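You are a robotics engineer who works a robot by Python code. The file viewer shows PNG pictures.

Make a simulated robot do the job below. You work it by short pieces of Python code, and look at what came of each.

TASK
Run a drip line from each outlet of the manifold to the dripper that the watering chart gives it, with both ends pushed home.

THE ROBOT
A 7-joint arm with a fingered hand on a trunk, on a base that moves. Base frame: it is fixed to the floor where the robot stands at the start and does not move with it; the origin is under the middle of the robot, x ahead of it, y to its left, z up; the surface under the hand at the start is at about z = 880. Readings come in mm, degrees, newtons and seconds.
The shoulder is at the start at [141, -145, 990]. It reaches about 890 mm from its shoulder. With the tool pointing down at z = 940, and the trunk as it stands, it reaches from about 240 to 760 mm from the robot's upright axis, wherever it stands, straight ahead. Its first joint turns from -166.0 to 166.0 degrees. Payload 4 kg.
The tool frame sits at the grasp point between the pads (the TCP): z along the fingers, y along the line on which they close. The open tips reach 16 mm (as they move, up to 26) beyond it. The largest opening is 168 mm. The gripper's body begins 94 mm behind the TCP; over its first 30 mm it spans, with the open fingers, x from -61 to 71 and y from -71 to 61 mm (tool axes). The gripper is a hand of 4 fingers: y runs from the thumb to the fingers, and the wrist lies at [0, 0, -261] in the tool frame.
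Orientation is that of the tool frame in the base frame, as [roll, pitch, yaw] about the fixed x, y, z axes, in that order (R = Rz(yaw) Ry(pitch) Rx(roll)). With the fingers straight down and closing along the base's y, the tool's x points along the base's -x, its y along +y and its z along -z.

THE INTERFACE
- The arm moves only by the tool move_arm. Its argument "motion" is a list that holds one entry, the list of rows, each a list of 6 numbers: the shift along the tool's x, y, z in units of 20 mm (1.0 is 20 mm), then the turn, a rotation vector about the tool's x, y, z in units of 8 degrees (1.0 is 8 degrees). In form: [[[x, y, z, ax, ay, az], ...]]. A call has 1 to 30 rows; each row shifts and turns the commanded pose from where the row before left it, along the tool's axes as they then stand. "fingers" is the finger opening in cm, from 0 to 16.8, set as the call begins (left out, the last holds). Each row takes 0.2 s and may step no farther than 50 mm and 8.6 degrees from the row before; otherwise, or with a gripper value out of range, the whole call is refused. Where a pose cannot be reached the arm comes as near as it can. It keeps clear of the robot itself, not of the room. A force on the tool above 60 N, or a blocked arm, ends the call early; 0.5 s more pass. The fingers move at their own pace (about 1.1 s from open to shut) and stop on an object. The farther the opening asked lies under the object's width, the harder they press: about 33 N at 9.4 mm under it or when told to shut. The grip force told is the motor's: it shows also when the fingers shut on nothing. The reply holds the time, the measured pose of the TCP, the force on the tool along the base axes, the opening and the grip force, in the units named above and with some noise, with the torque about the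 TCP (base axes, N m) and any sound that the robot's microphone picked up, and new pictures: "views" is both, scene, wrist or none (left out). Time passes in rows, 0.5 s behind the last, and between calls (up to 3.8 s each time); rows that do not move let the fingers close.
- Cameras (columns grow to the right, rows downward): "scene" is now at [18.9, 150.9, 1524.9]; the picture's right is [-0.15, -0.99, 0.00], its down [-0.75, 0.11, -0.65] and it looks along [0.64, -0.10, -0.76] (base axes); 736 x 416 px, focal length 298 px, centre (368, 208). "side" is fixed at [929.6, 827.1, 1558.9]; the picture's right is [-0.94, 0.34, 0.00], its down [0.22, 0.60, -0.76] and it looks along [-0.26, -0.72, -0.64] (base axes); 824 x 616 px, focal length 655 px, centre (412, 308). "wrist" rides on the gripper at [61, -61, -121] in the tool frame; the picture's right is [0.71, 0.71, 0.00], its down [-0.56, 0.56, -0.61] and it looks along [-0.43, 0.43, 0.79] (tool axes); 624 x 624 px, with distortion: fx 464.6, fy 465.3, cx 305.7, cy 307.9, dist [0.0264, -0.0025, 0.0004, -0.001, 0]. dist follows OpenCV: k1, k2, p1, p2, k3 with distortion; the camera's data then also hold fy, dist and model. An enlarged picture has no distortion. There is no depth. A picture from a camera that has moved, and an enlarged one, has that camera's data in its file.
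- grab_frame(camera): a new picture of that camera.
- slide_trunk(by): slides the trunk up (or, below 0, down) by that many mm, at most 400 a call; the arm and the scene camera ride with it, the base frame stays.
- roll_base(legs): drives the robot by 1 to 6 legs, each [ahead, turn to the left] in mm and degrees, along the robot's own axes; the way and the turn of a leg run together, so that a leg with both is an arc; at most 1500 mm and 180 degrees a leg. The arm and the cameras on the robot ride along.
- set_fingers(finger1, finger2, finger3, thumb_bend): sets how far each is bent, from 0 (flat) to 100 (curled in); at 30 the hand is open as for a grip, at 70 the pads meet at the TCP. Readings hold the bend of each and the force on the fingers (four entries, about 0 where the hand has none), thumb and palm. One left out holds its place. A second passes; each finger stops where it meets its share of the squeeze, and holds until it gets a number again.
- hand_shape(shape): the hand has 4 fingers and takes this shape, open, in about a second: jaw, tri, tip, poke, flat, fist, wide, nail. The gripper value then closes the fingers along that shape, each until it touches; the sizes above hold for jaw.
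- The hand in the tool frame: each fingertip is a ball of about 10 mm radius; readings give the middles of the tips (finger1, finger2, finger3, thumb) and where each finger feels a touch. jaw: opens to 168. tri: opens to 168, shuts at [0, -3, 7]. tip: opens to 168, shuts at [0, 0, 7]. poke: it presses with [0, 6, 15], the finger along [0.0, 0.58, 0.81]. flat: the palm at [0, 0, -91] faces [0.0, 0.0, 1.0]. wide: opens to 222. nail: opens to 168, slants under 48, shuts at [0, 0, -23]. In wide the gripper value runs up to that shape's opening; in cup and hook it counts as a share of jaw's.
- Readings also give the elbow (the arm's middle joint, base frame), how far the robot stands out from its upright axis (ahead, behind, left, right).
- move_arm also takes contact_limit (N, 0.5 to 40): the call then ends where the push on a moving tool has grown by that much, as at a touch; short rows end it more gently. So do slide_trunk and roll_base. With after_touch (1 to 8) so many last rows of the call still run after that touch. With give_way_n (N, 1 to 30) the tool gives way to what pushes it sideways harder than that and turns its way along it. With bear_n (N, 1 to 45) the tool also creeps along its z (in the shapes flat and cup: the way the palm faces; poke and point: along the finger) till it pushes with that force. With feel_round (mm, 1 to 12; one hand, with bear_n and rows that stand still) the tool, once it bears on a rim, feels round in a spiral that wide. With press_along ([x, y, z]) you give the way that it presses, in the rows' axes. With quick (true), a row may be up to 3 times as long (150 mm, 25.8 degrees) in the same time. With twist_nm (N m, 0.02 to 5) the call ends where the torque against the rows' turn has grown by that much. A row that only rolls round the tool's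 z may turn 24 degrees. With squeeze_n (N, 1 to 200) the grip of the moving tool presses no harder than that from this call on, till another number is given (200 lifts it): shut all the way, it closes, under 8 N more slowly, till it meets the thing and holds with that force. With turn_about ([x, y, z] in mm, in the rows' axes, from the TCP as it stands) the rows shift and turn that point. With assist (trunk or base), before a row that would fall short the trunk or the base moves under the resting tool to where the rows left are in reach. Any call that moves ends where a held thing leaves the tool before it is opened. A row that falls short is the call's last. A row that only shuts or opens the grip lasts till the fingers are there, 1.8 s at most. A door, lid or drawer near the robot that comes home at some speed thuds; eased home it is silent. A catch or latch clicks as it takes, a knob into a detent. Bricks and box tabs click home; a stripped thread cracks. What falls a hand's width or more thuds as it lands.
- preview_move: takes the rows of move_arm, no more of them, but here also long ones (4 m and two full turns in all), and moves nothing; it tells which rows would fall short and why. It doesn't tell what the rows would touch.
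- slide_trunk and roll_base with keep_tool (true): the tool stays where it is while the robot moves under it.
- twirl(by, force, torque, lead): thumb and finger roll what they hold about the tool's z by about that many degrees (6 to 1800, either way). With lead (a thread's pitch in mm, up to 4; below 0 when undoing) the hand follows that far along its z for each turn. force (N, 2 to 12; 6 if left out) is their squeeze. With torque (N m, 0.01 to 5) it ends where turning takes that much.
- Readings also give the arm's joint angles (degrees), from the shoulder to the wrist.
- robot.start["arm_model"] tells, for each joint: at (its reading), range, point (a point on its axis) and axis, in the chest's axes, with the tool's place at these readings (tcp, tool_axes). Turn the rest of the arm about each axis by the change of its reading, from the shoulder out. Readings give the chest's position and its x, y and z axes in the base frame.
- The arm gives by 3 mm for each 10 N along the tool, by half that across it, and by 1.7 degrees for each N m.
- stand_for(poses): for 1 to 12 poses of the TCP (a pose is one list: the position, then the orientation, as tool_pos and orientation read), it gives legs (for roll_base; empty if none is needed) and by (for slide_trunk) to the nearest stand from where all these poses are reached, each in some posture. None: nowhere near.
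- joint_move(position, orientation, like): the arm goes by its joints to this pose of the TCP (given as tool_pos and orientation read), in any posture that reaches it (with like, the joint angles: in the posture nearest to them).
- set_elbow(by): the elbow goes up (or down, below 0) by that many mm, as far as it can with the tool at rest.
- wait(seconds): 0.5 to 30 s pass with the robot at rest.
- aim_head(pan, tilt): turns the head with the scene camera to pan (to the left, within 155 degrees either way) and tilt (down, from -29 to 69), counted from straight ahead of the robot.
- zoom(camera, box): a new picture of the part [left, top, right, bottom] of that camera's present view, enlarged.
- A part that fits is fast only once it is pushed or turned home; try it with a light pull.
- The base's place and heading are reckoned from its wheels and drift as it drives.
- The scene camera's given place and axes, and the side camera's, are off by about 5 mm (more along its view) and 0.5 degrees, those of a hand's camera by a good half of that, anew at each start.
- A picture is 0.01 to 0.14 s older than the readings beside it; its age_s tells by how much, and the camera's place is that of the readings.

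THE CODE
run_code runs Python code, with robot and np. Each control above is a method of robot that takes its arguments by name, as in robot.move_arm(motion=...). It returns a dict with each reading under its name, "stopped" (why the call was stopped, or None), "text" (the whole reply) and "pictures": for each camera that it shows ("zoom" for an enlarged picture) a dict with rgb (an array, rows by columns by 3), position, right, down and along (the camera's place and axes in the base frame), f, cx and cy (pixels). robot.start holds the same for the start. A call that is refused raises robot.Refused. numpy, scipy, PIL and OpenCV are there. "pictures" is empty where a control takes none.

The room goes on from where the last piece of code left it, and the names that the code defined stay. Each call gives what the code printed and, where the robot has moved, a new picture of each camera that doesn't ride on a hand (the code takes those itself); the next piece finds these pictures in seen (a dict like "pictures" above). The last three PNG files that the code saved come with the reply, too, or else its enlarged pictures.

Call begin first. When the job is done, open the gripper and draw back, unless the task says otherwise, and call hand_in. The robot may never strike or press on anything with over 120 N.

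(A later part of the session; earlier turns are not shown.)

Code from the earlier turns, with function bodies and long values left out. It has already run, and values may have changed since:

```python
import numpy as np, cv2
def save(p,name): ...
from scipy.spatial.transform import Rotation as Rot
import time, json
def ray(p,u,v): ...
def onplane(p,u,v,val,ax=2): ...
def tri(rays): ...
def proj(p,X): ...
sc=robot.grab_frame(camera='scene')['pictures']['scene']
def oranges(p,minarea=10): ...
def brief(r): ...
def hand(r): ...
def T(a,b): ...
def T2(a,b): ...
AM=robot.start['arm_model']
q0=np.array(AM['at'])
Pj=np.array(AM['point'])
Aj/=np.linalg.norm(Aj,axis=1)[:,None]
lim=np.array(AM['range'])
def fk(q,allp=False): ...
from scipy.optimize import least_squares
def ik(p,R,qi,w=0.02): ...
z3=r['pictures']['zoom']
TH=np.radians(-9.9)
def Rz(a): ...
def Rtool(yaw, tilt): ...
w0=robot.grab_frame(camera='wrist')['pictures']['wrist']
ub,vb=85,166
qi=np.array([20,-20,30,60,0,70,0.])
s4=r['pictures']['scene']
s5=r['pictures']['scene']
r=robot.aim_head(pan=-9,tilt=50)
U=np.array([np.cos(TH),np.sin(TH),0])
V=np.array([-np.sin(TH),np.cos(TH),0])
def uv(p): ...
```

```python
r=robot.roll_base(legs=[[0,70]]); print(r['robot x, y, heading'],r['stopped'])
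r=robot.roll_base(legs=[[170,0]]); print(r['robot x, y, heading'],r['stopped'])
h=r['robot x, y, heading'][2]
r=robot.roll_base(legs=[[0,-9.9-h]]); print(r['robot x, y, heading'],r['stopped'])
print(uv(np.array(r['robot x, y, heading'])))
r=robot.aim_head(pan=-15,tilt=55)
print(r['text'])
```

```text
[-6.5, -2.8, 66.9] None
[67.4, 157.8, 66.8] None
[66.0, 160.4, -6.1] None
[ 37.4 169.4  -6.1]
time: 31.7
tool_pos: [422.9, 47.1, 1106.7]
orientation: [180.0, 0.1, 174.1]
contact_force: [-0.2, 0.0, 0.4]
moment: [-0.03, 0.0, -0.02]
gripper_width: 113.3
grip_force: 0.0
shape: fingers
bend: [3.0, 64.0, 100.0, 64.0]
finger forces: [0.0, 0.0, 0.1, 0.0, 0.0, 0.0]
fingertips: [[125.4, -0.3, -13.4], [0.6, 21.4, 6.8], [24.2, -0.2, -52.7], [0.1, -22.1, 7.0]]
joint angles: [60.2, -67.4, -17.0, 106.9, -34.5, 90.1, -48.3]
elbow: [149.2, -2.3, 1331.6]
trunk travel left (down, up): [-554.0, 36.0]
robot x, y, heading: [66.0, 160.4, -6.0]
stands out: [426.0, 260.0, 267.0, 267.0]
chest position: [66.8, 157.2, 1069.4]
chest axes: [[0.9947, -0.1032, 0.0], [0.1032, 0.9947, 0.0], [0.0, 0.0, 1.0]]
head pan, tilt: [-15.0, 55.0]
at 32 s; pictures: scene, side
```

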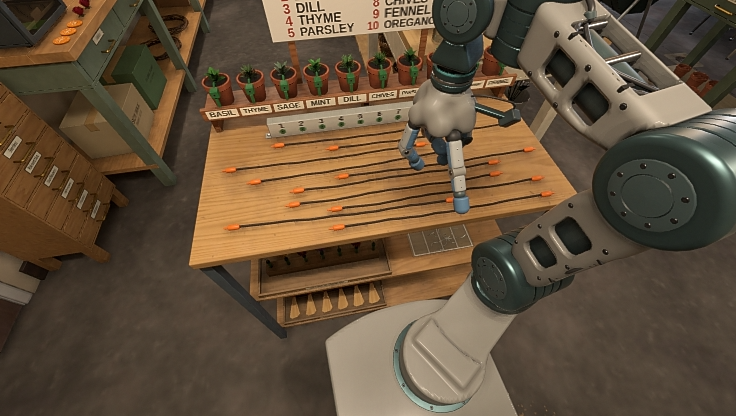

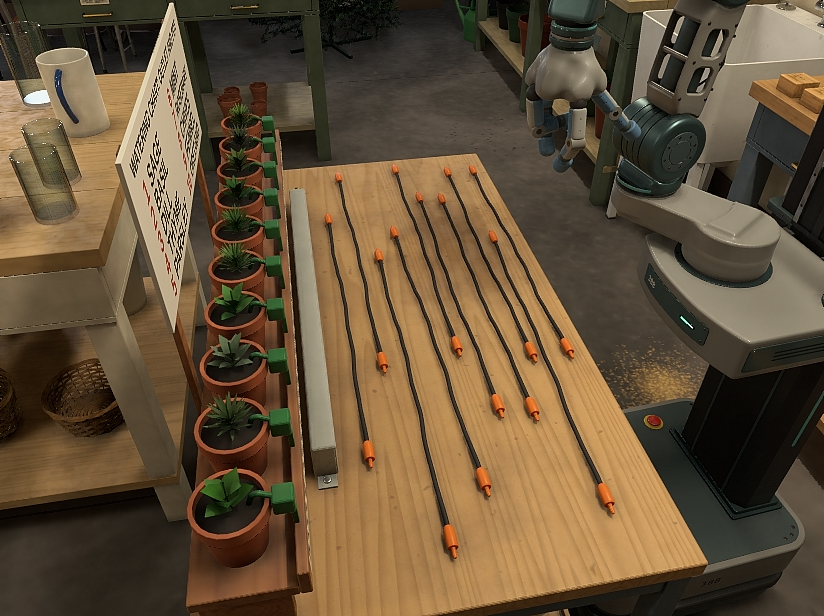

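```python
s=seen['scene']
a=onplane(s,190,264,880);b=onplane(s,577,196,880); print(a,b,np.degrees(np.arctan2(-(a-b)[0],(a-b)[1])),uv(a),uv(b))
a=onplane(sc,171,250,880);b=onplane(sc,566,258,880); print(a,b,np.degrees(np.arctan2(-(a-b)[0],(a-b)[1])),uv(a),uv(b))
```

```text
[509.1 579.8 880. ] [ 345.1 -399.   880. ] -9.511244978955977 [401.8 658.6 880. ] [ 408.5 -333.7  880. ]
[501.3 583.9 880. ] [ 328.1 -395.4  880. ] -10.034153138241532 [393.5 661.4 880. ] [ 391.1 -333.1  880. ]
at 32 s; pictures: none, as the robot has not moved
```

```python
r=robot.roll_base(legs=[[0,-3.7]]); print(r['robot x, y, heading'],r['stopped'])
r=robot.roll_base(legs=[[55,0]]); print(r['robot x, y, heading'],r['stopped'])
print(uv(np.array(r['robot x, y, heading'])))
r=robot.aim_head(pan=0,tilt=50)
s=r['pictures']['scene']
r=robot.set_fingers(finger2=58,thumb_bend=58); hand(r)
r=robot.set_fingers(finger1=60); hand(r)
r=robot.wait(seconds=1); hand(r)
r=robot.set_fingers(finger1=82); hand(r)
r=robot.wait(seconds=1); hand(r)
r=robot.zoom(camera='side',box=[430,20,670,200]); save(r['pictures']['zoom'],'a.png')
r=robot.grab_frame(camera='wrist'); save(r['pictures']['wrist'],'c.png')
```

```text
[65.4, 161.0, -9.8] None
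[120.7, 150.6, -9.4] None
[ 93.  169.1  -9.4]
fingers [3.0, 57.0, 100.0, 57.0] [[125.4, -0.3, -13.4], [0.1, 37.4, 7.2], [24.2, -0.2, -52.7], [-0.4, -37.0, 7.3]] [0.0, 0.0, 0.0, 0.1, 0.0, 0.0]
fingers [38.0, 57.0, 100.0, 57.0] [[74.6, -0.3, 14.5], [0.1, 37.4, 7.2], [24.2, -0.2, -52.7], [-0.4, -37.0, 7.3]] [0.0, 0.0, 0.0, 0.0, 0.1, 0.0]
fingers [48.0, 57.0, 100.0, 57.0] [[53.4, 1.0, 14.6], [0.1, 37.4, 7.2], [24.2, -0.2, -52.7], [-0.4, -37.0, 7.3]] [0.0, 0.1, 0.0, 0.1, 0.1, 0.0]
fingers [77.0, 57.0, 100.0, 57.0] [[-3.4, -0.3, -5.4], [0.1, 37.4, 7.2], [23.3, 0.1, -53.6], [-0.4, -37.0, 7.3]] [0.0, 0.1, 0.1, 0.0, 0.1, 0.0]
fingers [81.0, 57.0, 100.0, 57.0] [[-10.0, -0.3, -12.0], [0.1, 37.4, 7.2], [23.3, 0.1, -53.6], [-0.4, -37.0, 7.3]] [0.0, 0.0, 0.0, 0.0, 0.0, 0.0]
at 40 s; pictures: scene, side, a.png, c.png
```

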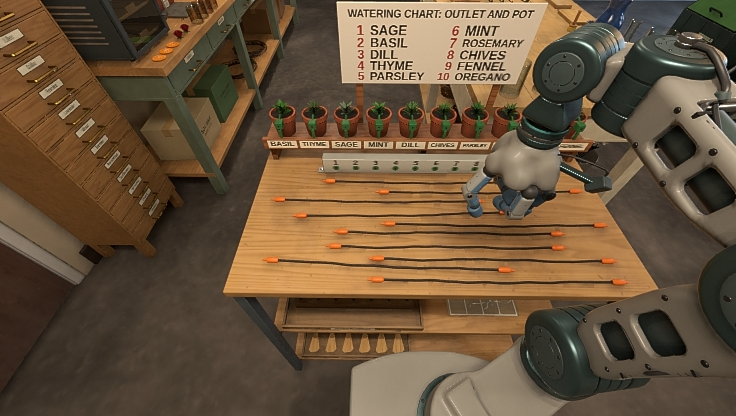

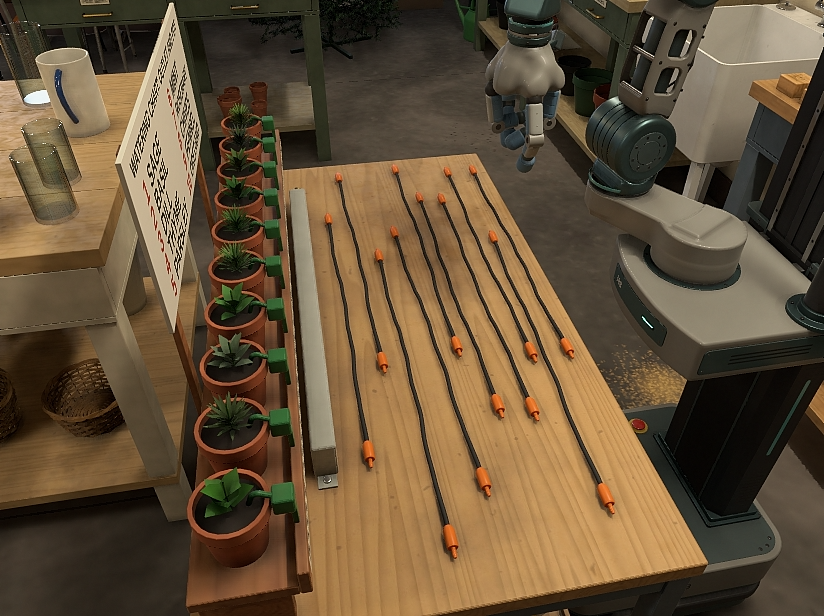

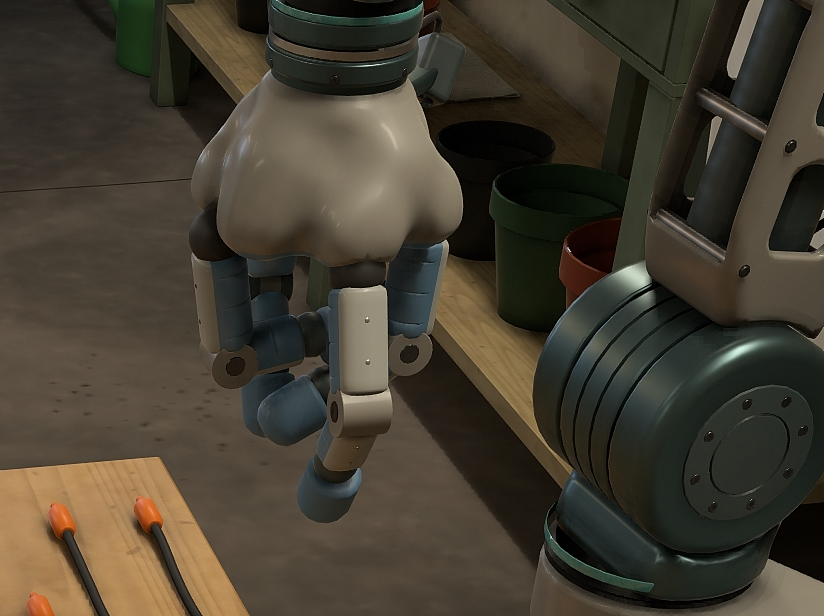

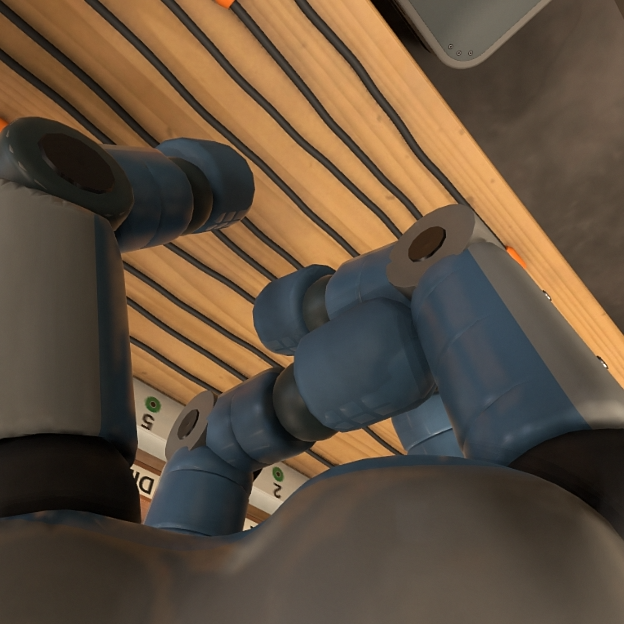

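```python
r=robot.set_fingers(finger1=88); hand(r)
r=robot.wait(seconds=1); hand(r)
r=robot.grab_frame(camera='wrist'); save(r['pictures']['wrist'],'b.png')
r=robot.set_fingers(finger1=92); hand(r)
r=robot.set_fingers(finger2=65,thumb_bend=65); hand(r)
r=robot.wait(seconds=1); hand(r); print(r['text'])
r=robot.zoom(camera='side',box=[460,60,600,190]); save(r['pictures']['zoom'],'a.png')
r=robot.grab_frame(camera='wrist'); save(r['pictures']['wrist'],'c.png')
```

```text
fingers [86.0, 57.0, 100.0, 57.0] [[-14.8, -0.1, -21.6], [0.1, 37.4, 7.2], [22.8, 0.1, -54.8], [-0.4, -37.0, 7.3]] [0.1, 0.0, 0.0, 0.0, 0.0, 0.1]
fingers [86.0, 57.0, 100.0, 57.0] [[-15.0, -0.1, -23.1], [0.1, 37.4, 7.2], [22.8, 0.1, -54.8], [-0.4, -37.0, 7.3]] [0.1, 0.0, 0.0, 0.0, 0.0, 0.0]
fingers [88.0, 57.0, 100.0, 57.0] [[-17.0, -0.3, -26.5], [0.1, 37.4, 7.2], [22.6, 0.5, -54.7], [-0.4, -37.0, 7.3]] [0.0, 0.1, 0.0, 0.0, 0.0, 0.0]
fingers [88.0, 65.0, 100.0, 65.0] [[-17.0, -0.3, -26.5], [-0.6, 20.5, 7.1], [22.6, 0.5, -54.7], [0.2, -19.7, 5.8]] [0.0, 0.1, 0.0, 0.0, 0.0, 0.0]
fingers [88.0, 65.0, 100.0, 65.0] [[-17.0, -0.3, -26.5], [-0.4, 20.0, 6.6], [22.6, 0.5, -54.7], [0.2, -19.7, 5.8]] [0.0, 0.0, 0.1, 0.1, 0.0, 0.1]
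time: 44.9
tool_pos: [469.9, 14.1, 1107.3]
orientation: [179.9, 0.0, 170.4]
contact_force: [-0.8, 0.0, -0.1]
mean force: [-0.14, 0.26, -0.08]
moment: [0.01, -0.01, 0.0]
gripper_width: 27.4
grip_force: 0.0
shape: fingers
bend: [88.0, 65.0, 100.0, 65.0]
finger forces: [0.0, 0.0, 0.1, 0.1, 0.0, 0.1]
fingertips: [[-17.0, -0.3, -26.5], [-0.4, 20.0, 6.6], [22.6, 0.5, -54.7], [0.2, -19.7, 5.8]]
joint angles: [60.2, -67.4, -17.0, 106.9, -34.5, 90.1, -48.3]
elbow: [193.7, -19.0, 1333.2]
trunk travel left (down, up): [-554.0, 36.0]
robot x, y, heading: [120.6, 150.6, -9.4]
stands out: [426.0, 257.0, 267.0, 267.0]
chest position: [120.3, 148.4, 1070.1]
chest axes: [[0.986, -0.1666, 0.0], [0.1666, 0.986, 0.0], [0.0, 0.0, 1.0]]
head pan, tilt: [0.0, 50.1]
at 45 s; pictures: scene, side, b.png, a.png, c.png
```

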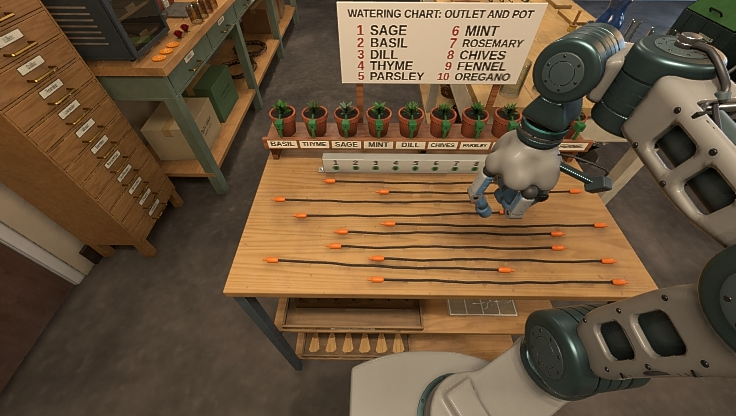

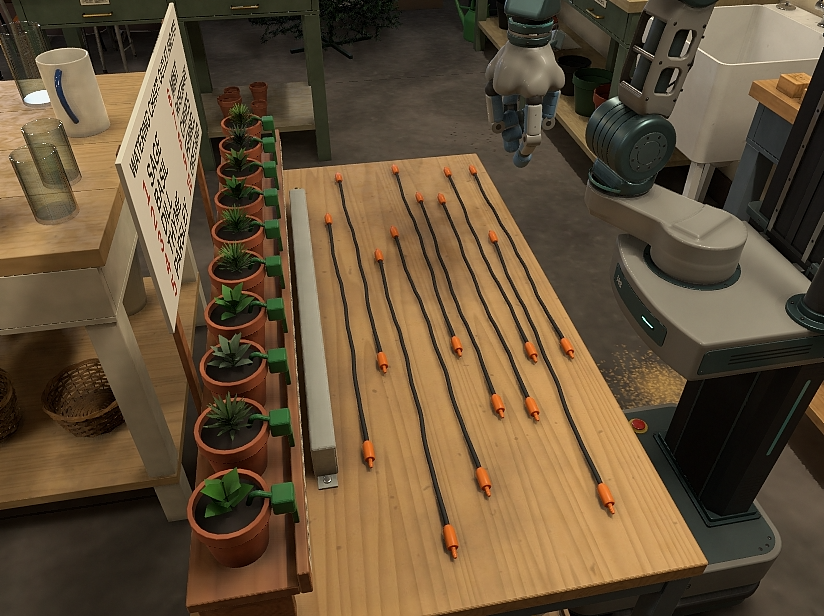

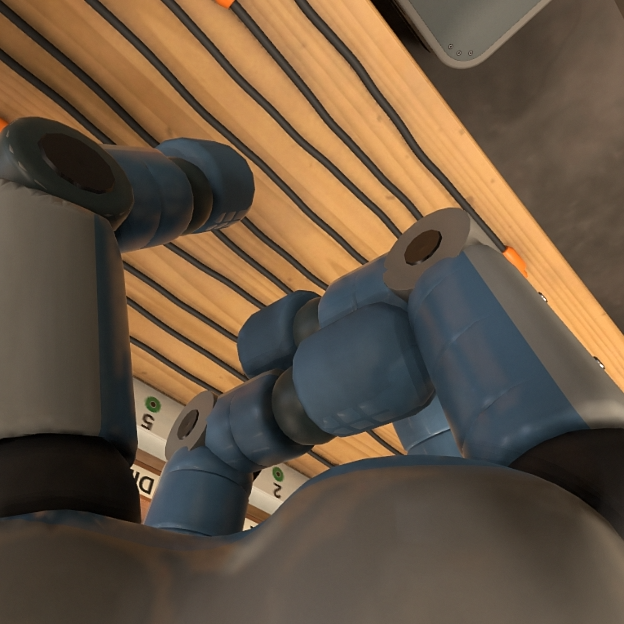

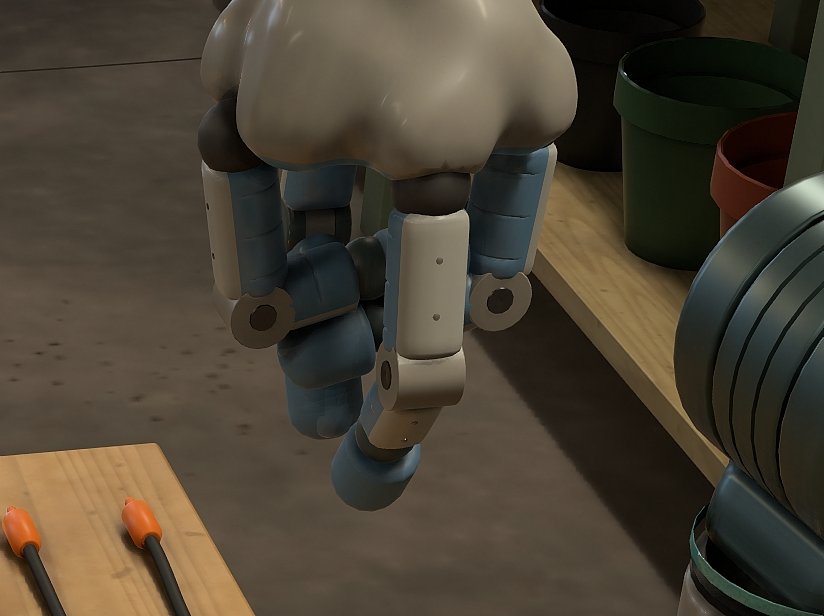

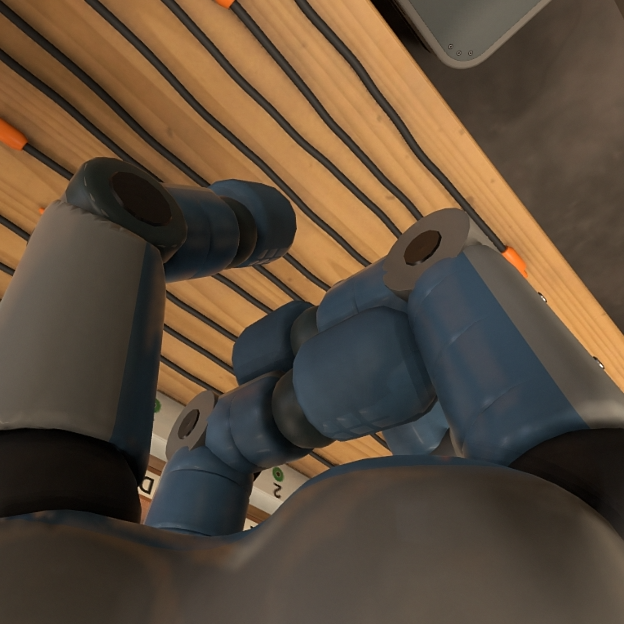

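```python
last={'r':r if 'tool_pos' in r else None}
def note(r):
    if r.get('tool_pos') is not None: last['r']=r
    return r
def state(): return note(robot.wait(seconds=0.5))
def pose(r=None):
    r=r or last['r']
    return np.array(r['tool_pos'],float),Rot.from_euler('xyz',r['orientation'],degrees=True).as_matrix()
def mkrows(p0,R0,wps,step=25,astep=6):
    rows=[];p=p0.copy();R=R0.copy()
    for (p1,R1) in wps:
        p1=np.array(p1,float)
        rv=Rot.from_matrix(R.T@R1).as_rotvec()
        n=int(max(1,np.ceil(np.linalg.norm(p1-p)/step),np.ceil(np.degrees(np.linalg.norm(rv))/astep)))
        d=(p1-p)/n;dR=Rot.from_rotvec(rv/n).as_matrix()
        for i in range(n):
            rows.append([float(x) for x in np.r_[R.T@d/20,np.degrees(rv/n)/8]]);R=R@dR
        p=p1
    return rows
def path(wps,step=25,astep=6,check=False,**kw):
    p,R=pose();rows=mkrows(p,R,wps,step,astep)
    for i in range(0,len(rows),30):
        r=note(robot.move_arm(motion=[rows[i:i+30]],**kw))
        if r['stopped']: print('STOP',r['stopped']);break
    return r
def goto(p,R=None,**kw):
    if R is None:R=pose()[1]
    return path([(p,R)],**kw)
def prev(wps):
    p,R=pose();return robot.preview_move(motion=[mkrows(p,R,wps,60,15)])['text']
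def perr(p,R):
    a,b=pose();return a-p,np.degrees(Rot.from_matrix(b@R.T).as_rotvec())
def W(u,v,z): return u*U+v*V+np.array([0,0,z])
TH=np.radians(-9.5);U=np.array([np.cos(TH),np.sin(TH),0]);V=np.array([-np.sin(TH),np.cos(TH),0]);THd=-9.5
state()
note(robot.set_fingers(finger2=50,thumb_bend=50))
note(robot.set_fingers(finger1=0));note(robot.wait(seconds=1.5));note(robot.set_fingers(finger3=0));note(robot.wait(seconds=2))
note(robot.set_fingers(finger2=75,thumb_bend=75));r=note(robot.wait(seconds=1));print(r['text'])
Rv=Rtool(THd,40)
print(prev([(W(600,250,1120),Rv)]))
r=goto(W(600,250,1120),Rv);brief(r);print(r['joint angles'])
s=robot.grab_frame(camera='scene')['pictures']['scene'];c=proj(s,pose()[0]);print(c)
r=robot.grab_frame(camera='wrist'); save(r['pictures']['wrist'],'c.png');w1=r['pictures']['wrist']
```

```text
time: 55.0
tool_pos: [469.9, 14.1, 1107.3]
orientation: [179.9, 0.0, 170.4]
contact_force: [0.2, -0.5, 0.2]
mean force: [-0.01, 0.09, -0.19]
moment: [0.01, 0.02, -0.01]
gripper_width: 112.3
grip_force: 0.1
shape: fingers
bend: [1.0, 70.0, 0.0, 73.0]
finger forces: [0.0, 0.1, 0.0, 0.0, 0.0, 0.0]
fingertips: [[125.6, 0.4, -15.1], [1.0, 10.4, 4.8], [-125.6, 0.6, -15.2], [-0.2, -4.8, 4.4]]
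joint angles: [60.2, -67.4, -17.0, 106.9, -34.5, 90.1, -48.3]
elbow: [193.7, -19.0, 1333.2]
trunk travel left (down, up): [-554.0, 36.0]
robot x, y, heading: [120.6, 150.6, -9.4]
stands out: [506.0, 257.0, 267.0, 267.0]
chest position: [120.3, 148.4, 1070.1]
chest axes: [[0.986, -0.1666, 0.0], [0.1666, 0.986, 0.0], [0.0, 0.0, 1.0]]
head pan, tilt: [0.0, 50.1]
would fall short: row 1, 2, 3, 4 (row 1: the arm would meet the robot's body; short by 28.0 mm and 5.0 degrees; another posture of the arm reaches the last pose; with assist the robot looks for a place from which the rows are in reach)
fingertips at the last pose, as now bent (base frame): [[529.0, 166.0, 1050.0], [638.0, 158.0, 1116.0], [719.0, 134.0, 1212.0], [635.0, 144.0, 1116.0]]
t 55.9 pos [490.1, 31.0, 1107.9] ori [-179.8, 4.7, 170.4] F [0.2, -0.3, 0.5] M [0.0, -0.01, 0.01] w 112.3 g 0.0 stop None
[31.7, -30.7, -33.0, 118.4, -28.8, 90.0, -62.2]
[484.9 201.2]
at 56 s; pictures: scene, side, c.png
```

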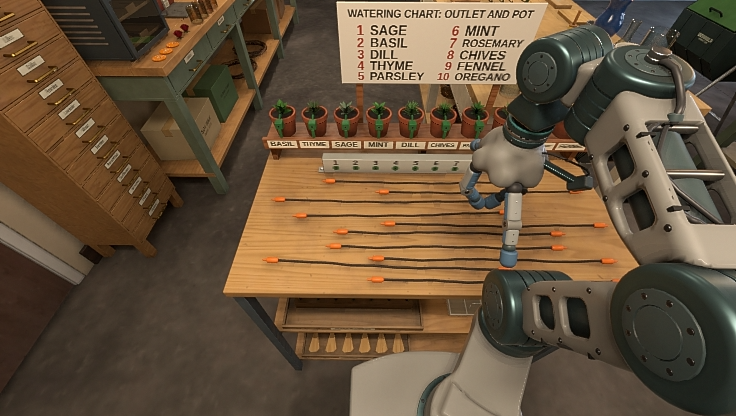

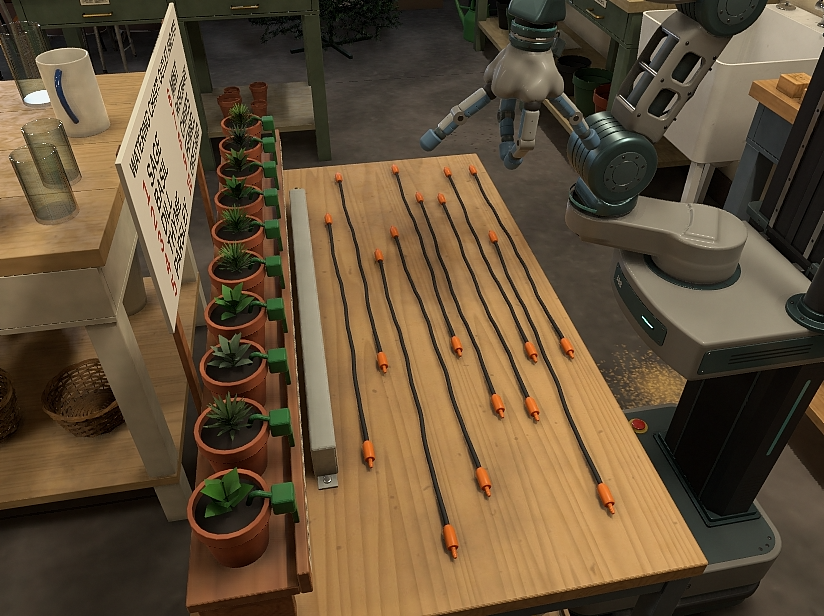

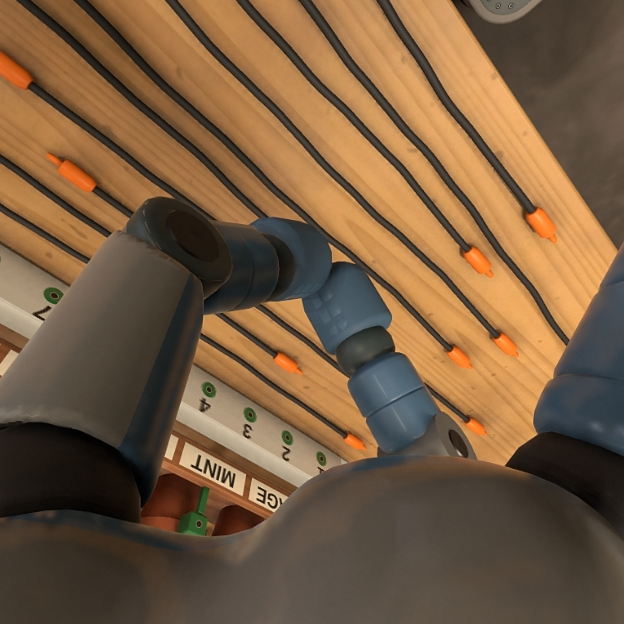

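```python
def path(wps,step=25,astep=6,check=True,**kw):
    p,R=pose();rows=mkrows(p,R,wps,step,astep)
    for i in range(0,len(rows),30):
        if check:
            t=robot.preview_move(motion=[rows[i:i+30]])['text']
            if 'would fall short' in t: raise RuntimeError(t)
        r=note(robot.move_arm(motion=[rows[i:i+30]],**kw))
        if r['stopped']: print('STOP',r['stopped']);break
    return r
def zoomat(cam,P,half=30,name=None):
    s=robot.grab_frame(camera=cam)['pictures'][cam];c=proj(s,P);H,Wd=s['rgb'].shape[:2]
    hx=half*Wd/H;cx=min(max(c[0],hx),Wd-hx);cy=min(max(c[1],half),H-half)
    z=robot.zoom(camera=cam,box=[float(cx-hx),float(cy-half),float(cx+hx),float(cy+half)])['pictures']['zoom']
    if name: save(z,name)
    return z
print(prev([(W(600,100,1110),Rtool(THd,5))]))
r=path([(W(600,100,1110),Rtool(THd,5)),(W(640,250,1120),Rtool(THd,35))]);print(r['text'])
z=zoomat('scene',pose()[0],35,'a.png')
z=zoomat('side',pose()[0],60,'b.png')
r=robot.zoom(camera='wrist',box=[200,160,440,400]); save(r['pictures']['zoom'],'c.png')
```

```text
every row is in reach
fingertips at the last pose, as now bent (base frame): [[483.0, 21.0, 1115.0], [610.0, 10.0, 1106.0], [730.0, -21.0, 1137.0], [607.0, -4.0, 1107.0]]
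time: 58.8
tool_pos: [671.3, 141.0, 1122.3]
orientation: [179.6, 35.0, 170.4]
contact_force: [0.4, -1.6, -0.5]
moment: [0.02, -0.02, 0.04]
gripper_width: 112.3
grip_force: 0.0
shape: fingers
bend: [1.0, 70.0, 0.0, 73.0]
finger forces: [0.1, 0.1, 0.1, 0.1, 0.0, 0.0]
fingertips: [[125.6, 0.4, -15.1], [1.0, 10.4, 4.8], [-125.6, 0.6, -15.2], [-0.2, -4.8, 4.4]]
joint angles: [-19.9, 6.4, -31.5, 124.1, 12.3, 52.4, -88.7]
elbow: [234.3, 163.4, 1312.2]
joints allow a turn about the tool's z of: [260.0, -80.0]
trunk travel left (down, up): [-554.0, 36.0]
robot x, y, heading: [120.6, 150.6, -9.4]
stands out: [650.0, 257.0, 267.0, 267.0]
chest position: [120.4, 148.4, 1069.7]
chest axes: [[0.986, -0.1666, -0.0001], [0.1666, 0.986, 0.0001], [0.0001, -0.0001, 1.0]]
head pan, tilt: [0.0, 50.1]
at 59 s; pictures: scene, side, a.png, b.png, c.png
```

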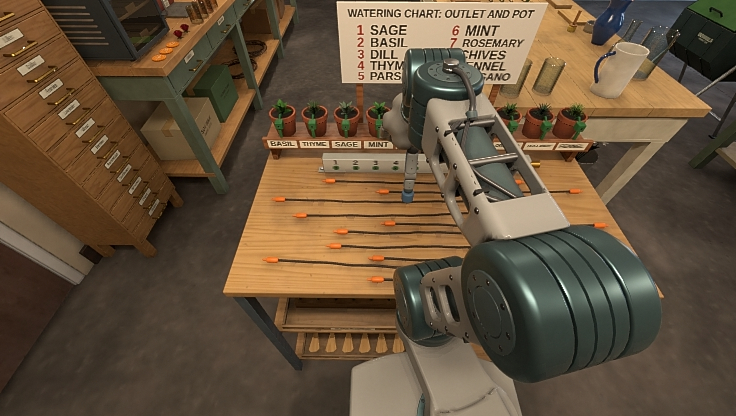

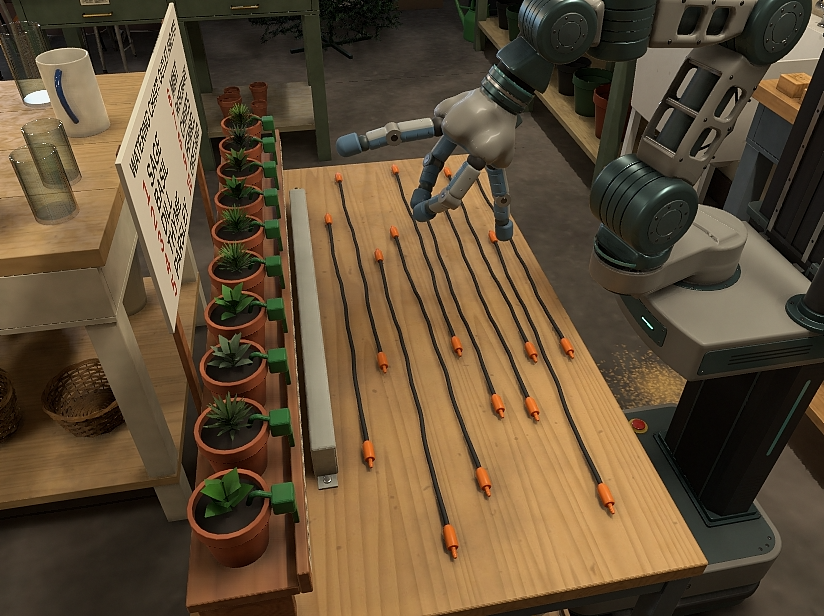

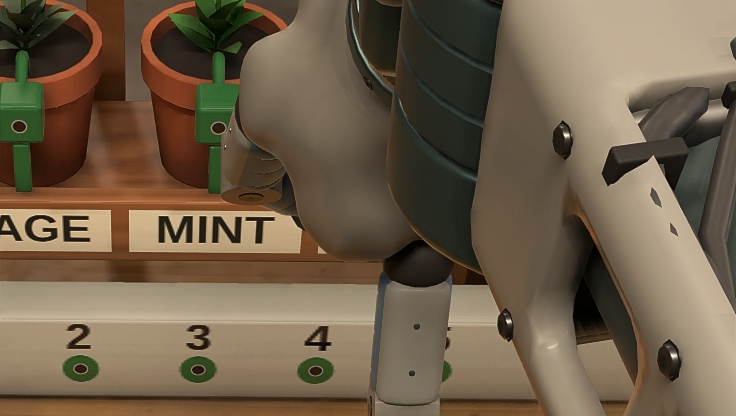

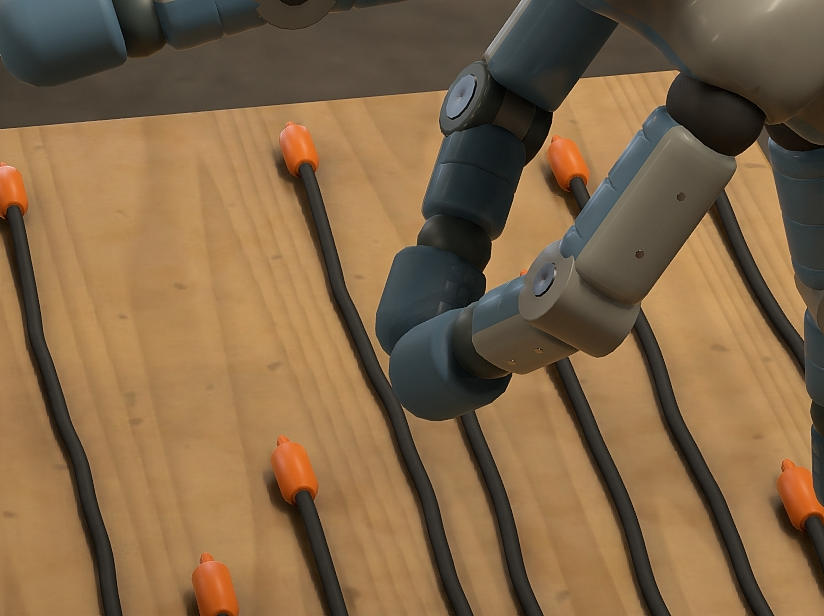

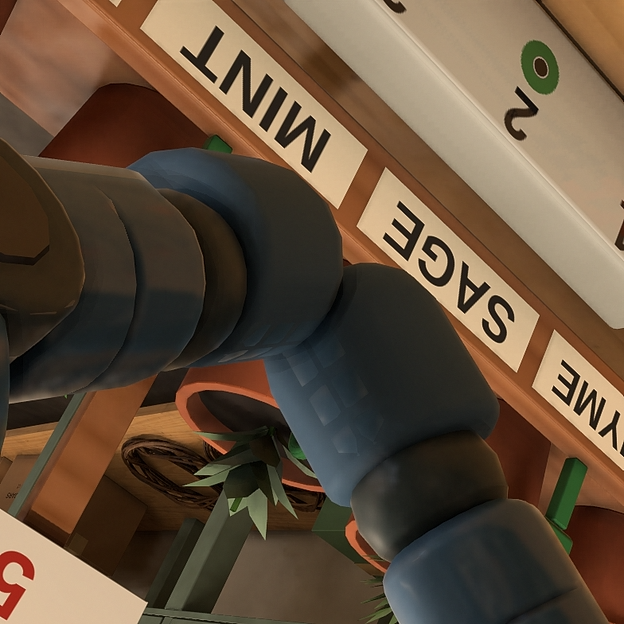

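```python
note(robot.set_fingers(finger2=10,thumb_bend=10));note(robot.wait(seconds=1.5))
s=robot.grab_frame(camera='scene')['pictures']['scene']
zz=robot.zoom(camera='scene',box=[480,95,600,163])['pictures']['zoom'];save(zz,'a.png')
r=goto(W(660,250,1020),Rtool(THd,25),views='wrist');brief(r);print(r['joint angles'])
w=r['pictures']['wrist'];save(w,'b.png')
zz=robot.zoom(camera='wrist',box=[250,200,450,400])['pictures']['zoom'];save(zz,'c.png')
```

```text
t 62.9 pos [693.9, 137.1, 1019.6] ori [-179.9, 25.2, 170.4] F [0.6, -0.3, -0.7] M [0.03, 0.03, 0.01] w 158.1 g 0.0 stop None
[-16.2, 4.9, -16.3, 128.8, 6.5, 42.6, -84.1]
at 63 s; pictures: scene, side, a.png, b.png, c.png
```

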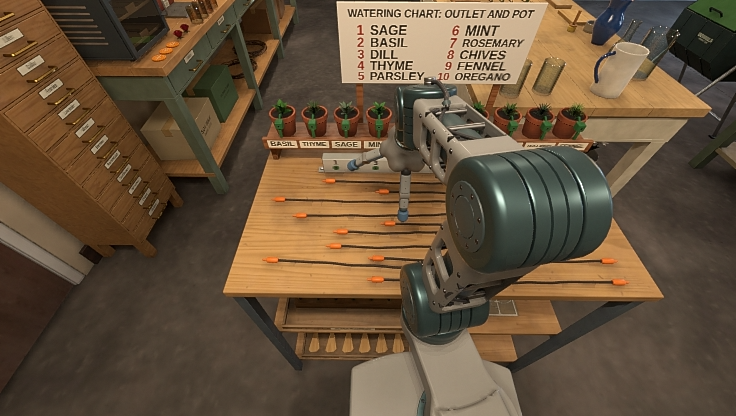

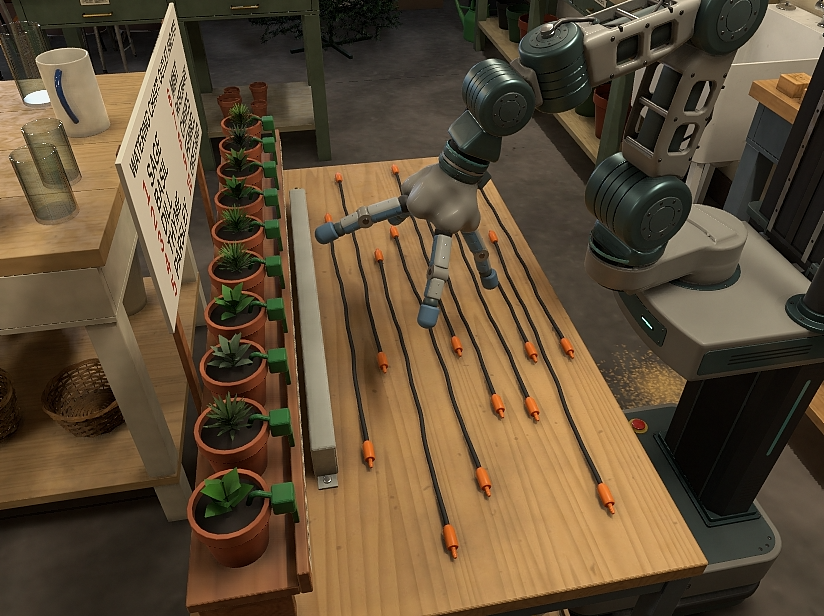

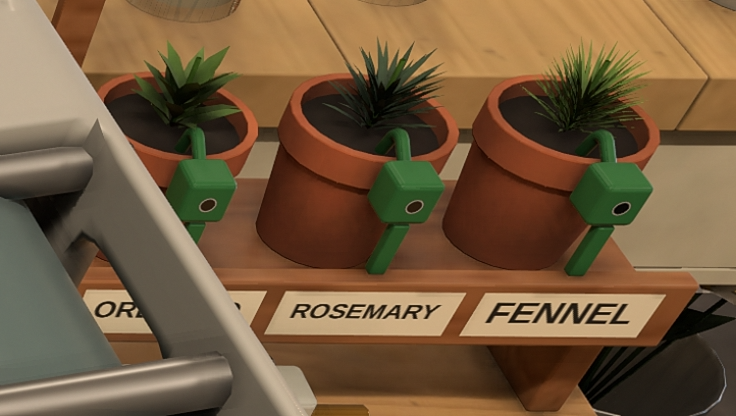

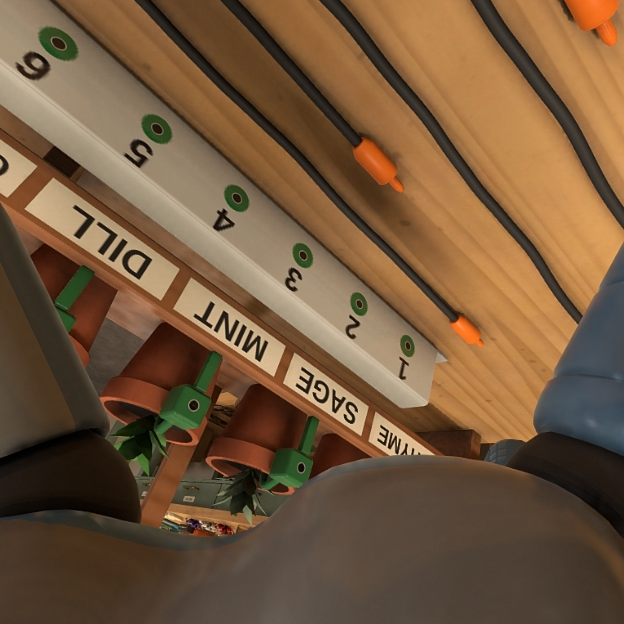

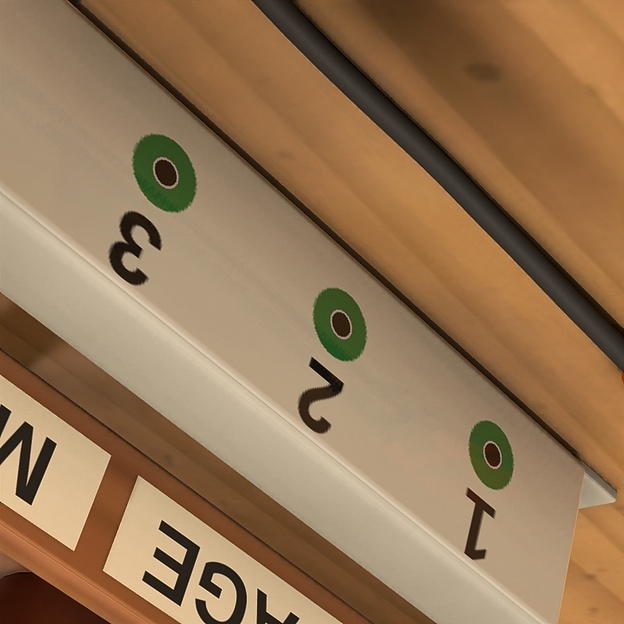

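```python
from scipy import ndimage as ndi
CAL={'dp':np.zeros(3),'dr':np.zeros(3)}
def camR(p):
    M=np.stack([p['right'],p['down'],p['along']],1);u_,_,vt=np.linalg.svd(M);return u_@vt
def fix(p,cal=None):
    cal=cal or CAL
    q=dict(p);M=camR(p);q['position']=p['position']+M@cal['dp'];M=M@Rot.from_rotvec(cal['dr']).as_matrix()
    q['right'],q['down'],q['along']=M.T;return q
def wgrab(): return robot.grab_frame(camera='wrist')['pictures']['wrist']
def wzoom(c,half=52):
    cx=min(max(c[0],half),624-half);cy=min(max(c[1],half),624-half)
    return robot.zoom(camera='wrist',box=[float(cx-half),float(cy-half),float(cx+half),float(cy+half)])['pictures']['zoom']
def holes(z):
    a=cv2.GaussianBlur(z['rgb'],(0,0),1.2).astype(float)
    g=(a[...,1]>1.12*a[...,0])&(a[...,1]>1.25*a[...,2])
    g=ndi.binary_opening(g,iterations=2)
    f=ndi.binary_fill_holes(g)&~g
    f=ndi.binary_opening(f,iterations=2)
    l,n=ndi.label(f);out=[]
    for i in range(1,n+1):
        m=(l==i)
        if m.sum()<150: continue
        cs,_=cv2.findContours(m.astype(np.uint8),cv2.RETR_EXTERNAL,cv2.CHAIN_APPROX_NONE)
        e=cv2.fitEllipse(cs[0]);ar=np.pi*e[1][0]*e[1][1]/4
        if abs(ar/m.sum()-1)<0.13 : out.append((np.array(e[0]),max(e[1]),min(e[1])))
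    return out
def findhole(P,w=None,tol=22):
    w=w or wgrab();c=proj(fix(w),P)
    if not(15<c[0]<609 and 15<c[1]<480) or (P-w['position'])@w['along']<50: return None
    z=wzoom(c);cz=proj(fix(z),P);dist=np.linalg.norm(P-z['position']);best=None
    for h,a,b in holes(z):
        e=np.linalg.norm(h-cz)/z['f']*dist;dia=a/z['f']*((P-z['position'])@z['along'])
        if e<tol and 5<dia<13 and (best is None or e<best[1]): best=(h,e,dia)
    if best is None: return None
    zz={k:v for k,v in z.items() if k!='rgb'}
    return dict(cam=zz,px=best[0],err=best[1],dia=best[2])
for px in [(407,346),(359,304),(303,256),(236,198),(157,129),(58,43)]:
    o,d=ray(w,*px);t=(786-o@U)/(d@U);print(uv(o+t*d))
for px in [(302,467),(193,405)]:
    o,d=ray(w,*px);t=(828-o@U)/(d@U);print(uv(o+t*d))
```

```text
[786.  428.  902.8]
[786.  368.6 901.8]
[786.  308.8 901.5]
[786.  247.9 900.9]
[786.  187.7 899.9]
[786.  126.5 899.2]
[ 828.   394.6 1017.4]
[ 828.   299.  1017.7]
at 63 s; pictures: none, as the robot has not moved
```

```python
FE={}
for k in range(10):
    FE['M%d'%(k+1)]=W(786,428-60*k,902);FE['D%d'%(k+1)]=W(828,585-95*k,1018)
OBS=[]
def survey(tag):
    state();w=wgrab();got=[]
    for n,P in FE.items():
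        if np.linalg.norm(P-w['position'])>400: continue
        h=findhole(P,w)
        if h: h['name']=n;h['tag']=tag;h['q']=last['r']['joint angles'];OBS.append(h);got.append((n,round(h['err'],1),round(h['dia'],1)))
    print(tag,got)
t0=time.time()
for i,(u,v,z,yaw,tilt) in enumerate([(660,250,1000,0,25),(660,380,1000,0,25),(660,500,1020,0,25),(660,520,1040,-35,45),(660,400,1040,-35,45),(660,280,1040,-35,45),(660,160,1040,-35,45),(660,40,1040,-35,45),(660,-80,1040,-35,45),(660,-200,1040,-35,45)]):
    try:
        goto(W(u,v,z),Rtool(THd+yaw,tilt));survey(i)
    except RuntimeError as e: print(i,e)
print(time.time()-t0)
```

```text
0 [('M2', np.float64(0.7), np.float64(7.8)), ('M3', np.float64(0.5), np.float64(7.8)), ('M4', np.float64(0.7), np.float64(8.1)), ('D4', np.float64(0.6), np.float64(7.8)), ('M5', np.float64(1.3), np.float64(8.8)), ('M6', np.float64(2.5), np.float64(9.8))]
1 [('M2', np.float64(2.6), np.float64(8.1)), ('D2', np.float64(1.7), np.float64(8.0)), ('M3', np.float64(3.2), np.float64(8.9)), ('D3', np.float64(2.1), np.float64(7.8))]
2 [('M1', np.float64(1.1), np.float64(8.8)), ('D1', np.float64(0.5), np.float64(7.7)), ('M2', np.float64(1.7), np.float64(9.9)), ('D2', np.float64(0.2), np.float64(7.9))]
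3 [('M1', np.float64(1.6), np.float64(7.7)), ('D1', np.float64(1.2), np.float64(7.9)), ('M2', np.float64(2.0), np.float64(7.8)), ('D2', np.float64(1.1), np.float64(7.6)), ('M3', np.float64(3.0), np.float64(7.8)), ('D3', np.float64(1.2), np.float64(7.7)), ('D4', np.float64(1.6), np.float64(7.8))]
4 [('M1', np.float64(2.4), np.float64(7.8)), ('M2', np.float64(2.2), np.float64(7.8)), ('D2', np.float64(1.9), np.float64(8.0)), ('M3', np.float64(2.3), np.float64(7.7)), ('D3', np.float64(2.0), np.float64(7.6)), ('M4', np.float64(2.7), np.float64(7.7)), ('D4', np.float64(2.0), np.float64(7.6)), ('M5', np.float64(3.4), np.float64(7.8)), ('D5', np.float64(2.3), np.float64(7.8))]
5 [('M2', np.float64(3.8), np.float64(8.1)), ('M3', np.float64(3.4), np.float64(7.9)), ('D3', np.float64(2.9), np.float64(8.2)), ('M4', np.float64(3.3), np.float64(7.8)), ('D4', np.float64(2.8), np.float64(7.7)), ('M5', np.float64(3.3), np.float64(7.7)), ('D5', np.float64(2.8), np.float64(7.6)), ('M6', np.float64(3.6), np.float64(7.7)), ('D6', np.float64(3.0), np.float64(7.8)), ('M7', np.float64(4.1), np.float64(7.9))]
6 [('M4', np.float64(1.9), np.float64(8.1)), ('M5', np.float64(1.5), np.float64(7.9)), ('D5', np.float64(1.3), np.float64(7.8)), ('M6', np.float64(1.2), np.float64(7.7)), ('D6', np.float64(1.2), np.float64(7.6)), ('M7', np.float64(1.2), np.float64(7.8)), ('D7', np.float64(1.0), np.float64(7.7)), ('M8', np.float64(1.6), np.float64(7.7))]
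7 [('M6', np.float64(2.8), np.float64(8.1)), ('D6', np.float64(1.8), np.float64(7.9)), ('M7', np.float64(2.3), np.float64(7.9)), ('D7', np.float64(1.4), np.float64(7.6)), ('M8', np.float64(2.0), np.float64(7.7)), ('D8', np.float64(1.2), np.float64(7.7)), ('M9', np.float64(2.2), np.float64(7.7)), ('D9', np.float64(1.7), np.float64(7.9))]
8 [('D7', np.float64(2.9), np.float64(8.1)), ('M8', np.float64(3.8), np.float64(8.0)), ('D8', np.float64(2.4), np.float64(7.7)), ('M9', np.float64(3.1), np.float64(7.8)), ('D9', np.float64(2.0), np.float64(7.7)), ('D10', np.float64(1.8), np.float64(7.8))]
9 [('D8', np.float64(1.7), np.float64(8.2)), ('D9', np.float64(1.0), np.float64(7.8)), ('M10', np.float64(2.6), np.float64(8.1)), ('D10', np.float64(0.9), np.float64(7.7))]
84.9066367149353
at 82 s; pictures: scene, side, 201_zoom.png, 202_zoom.png, 203_zoom.png
```

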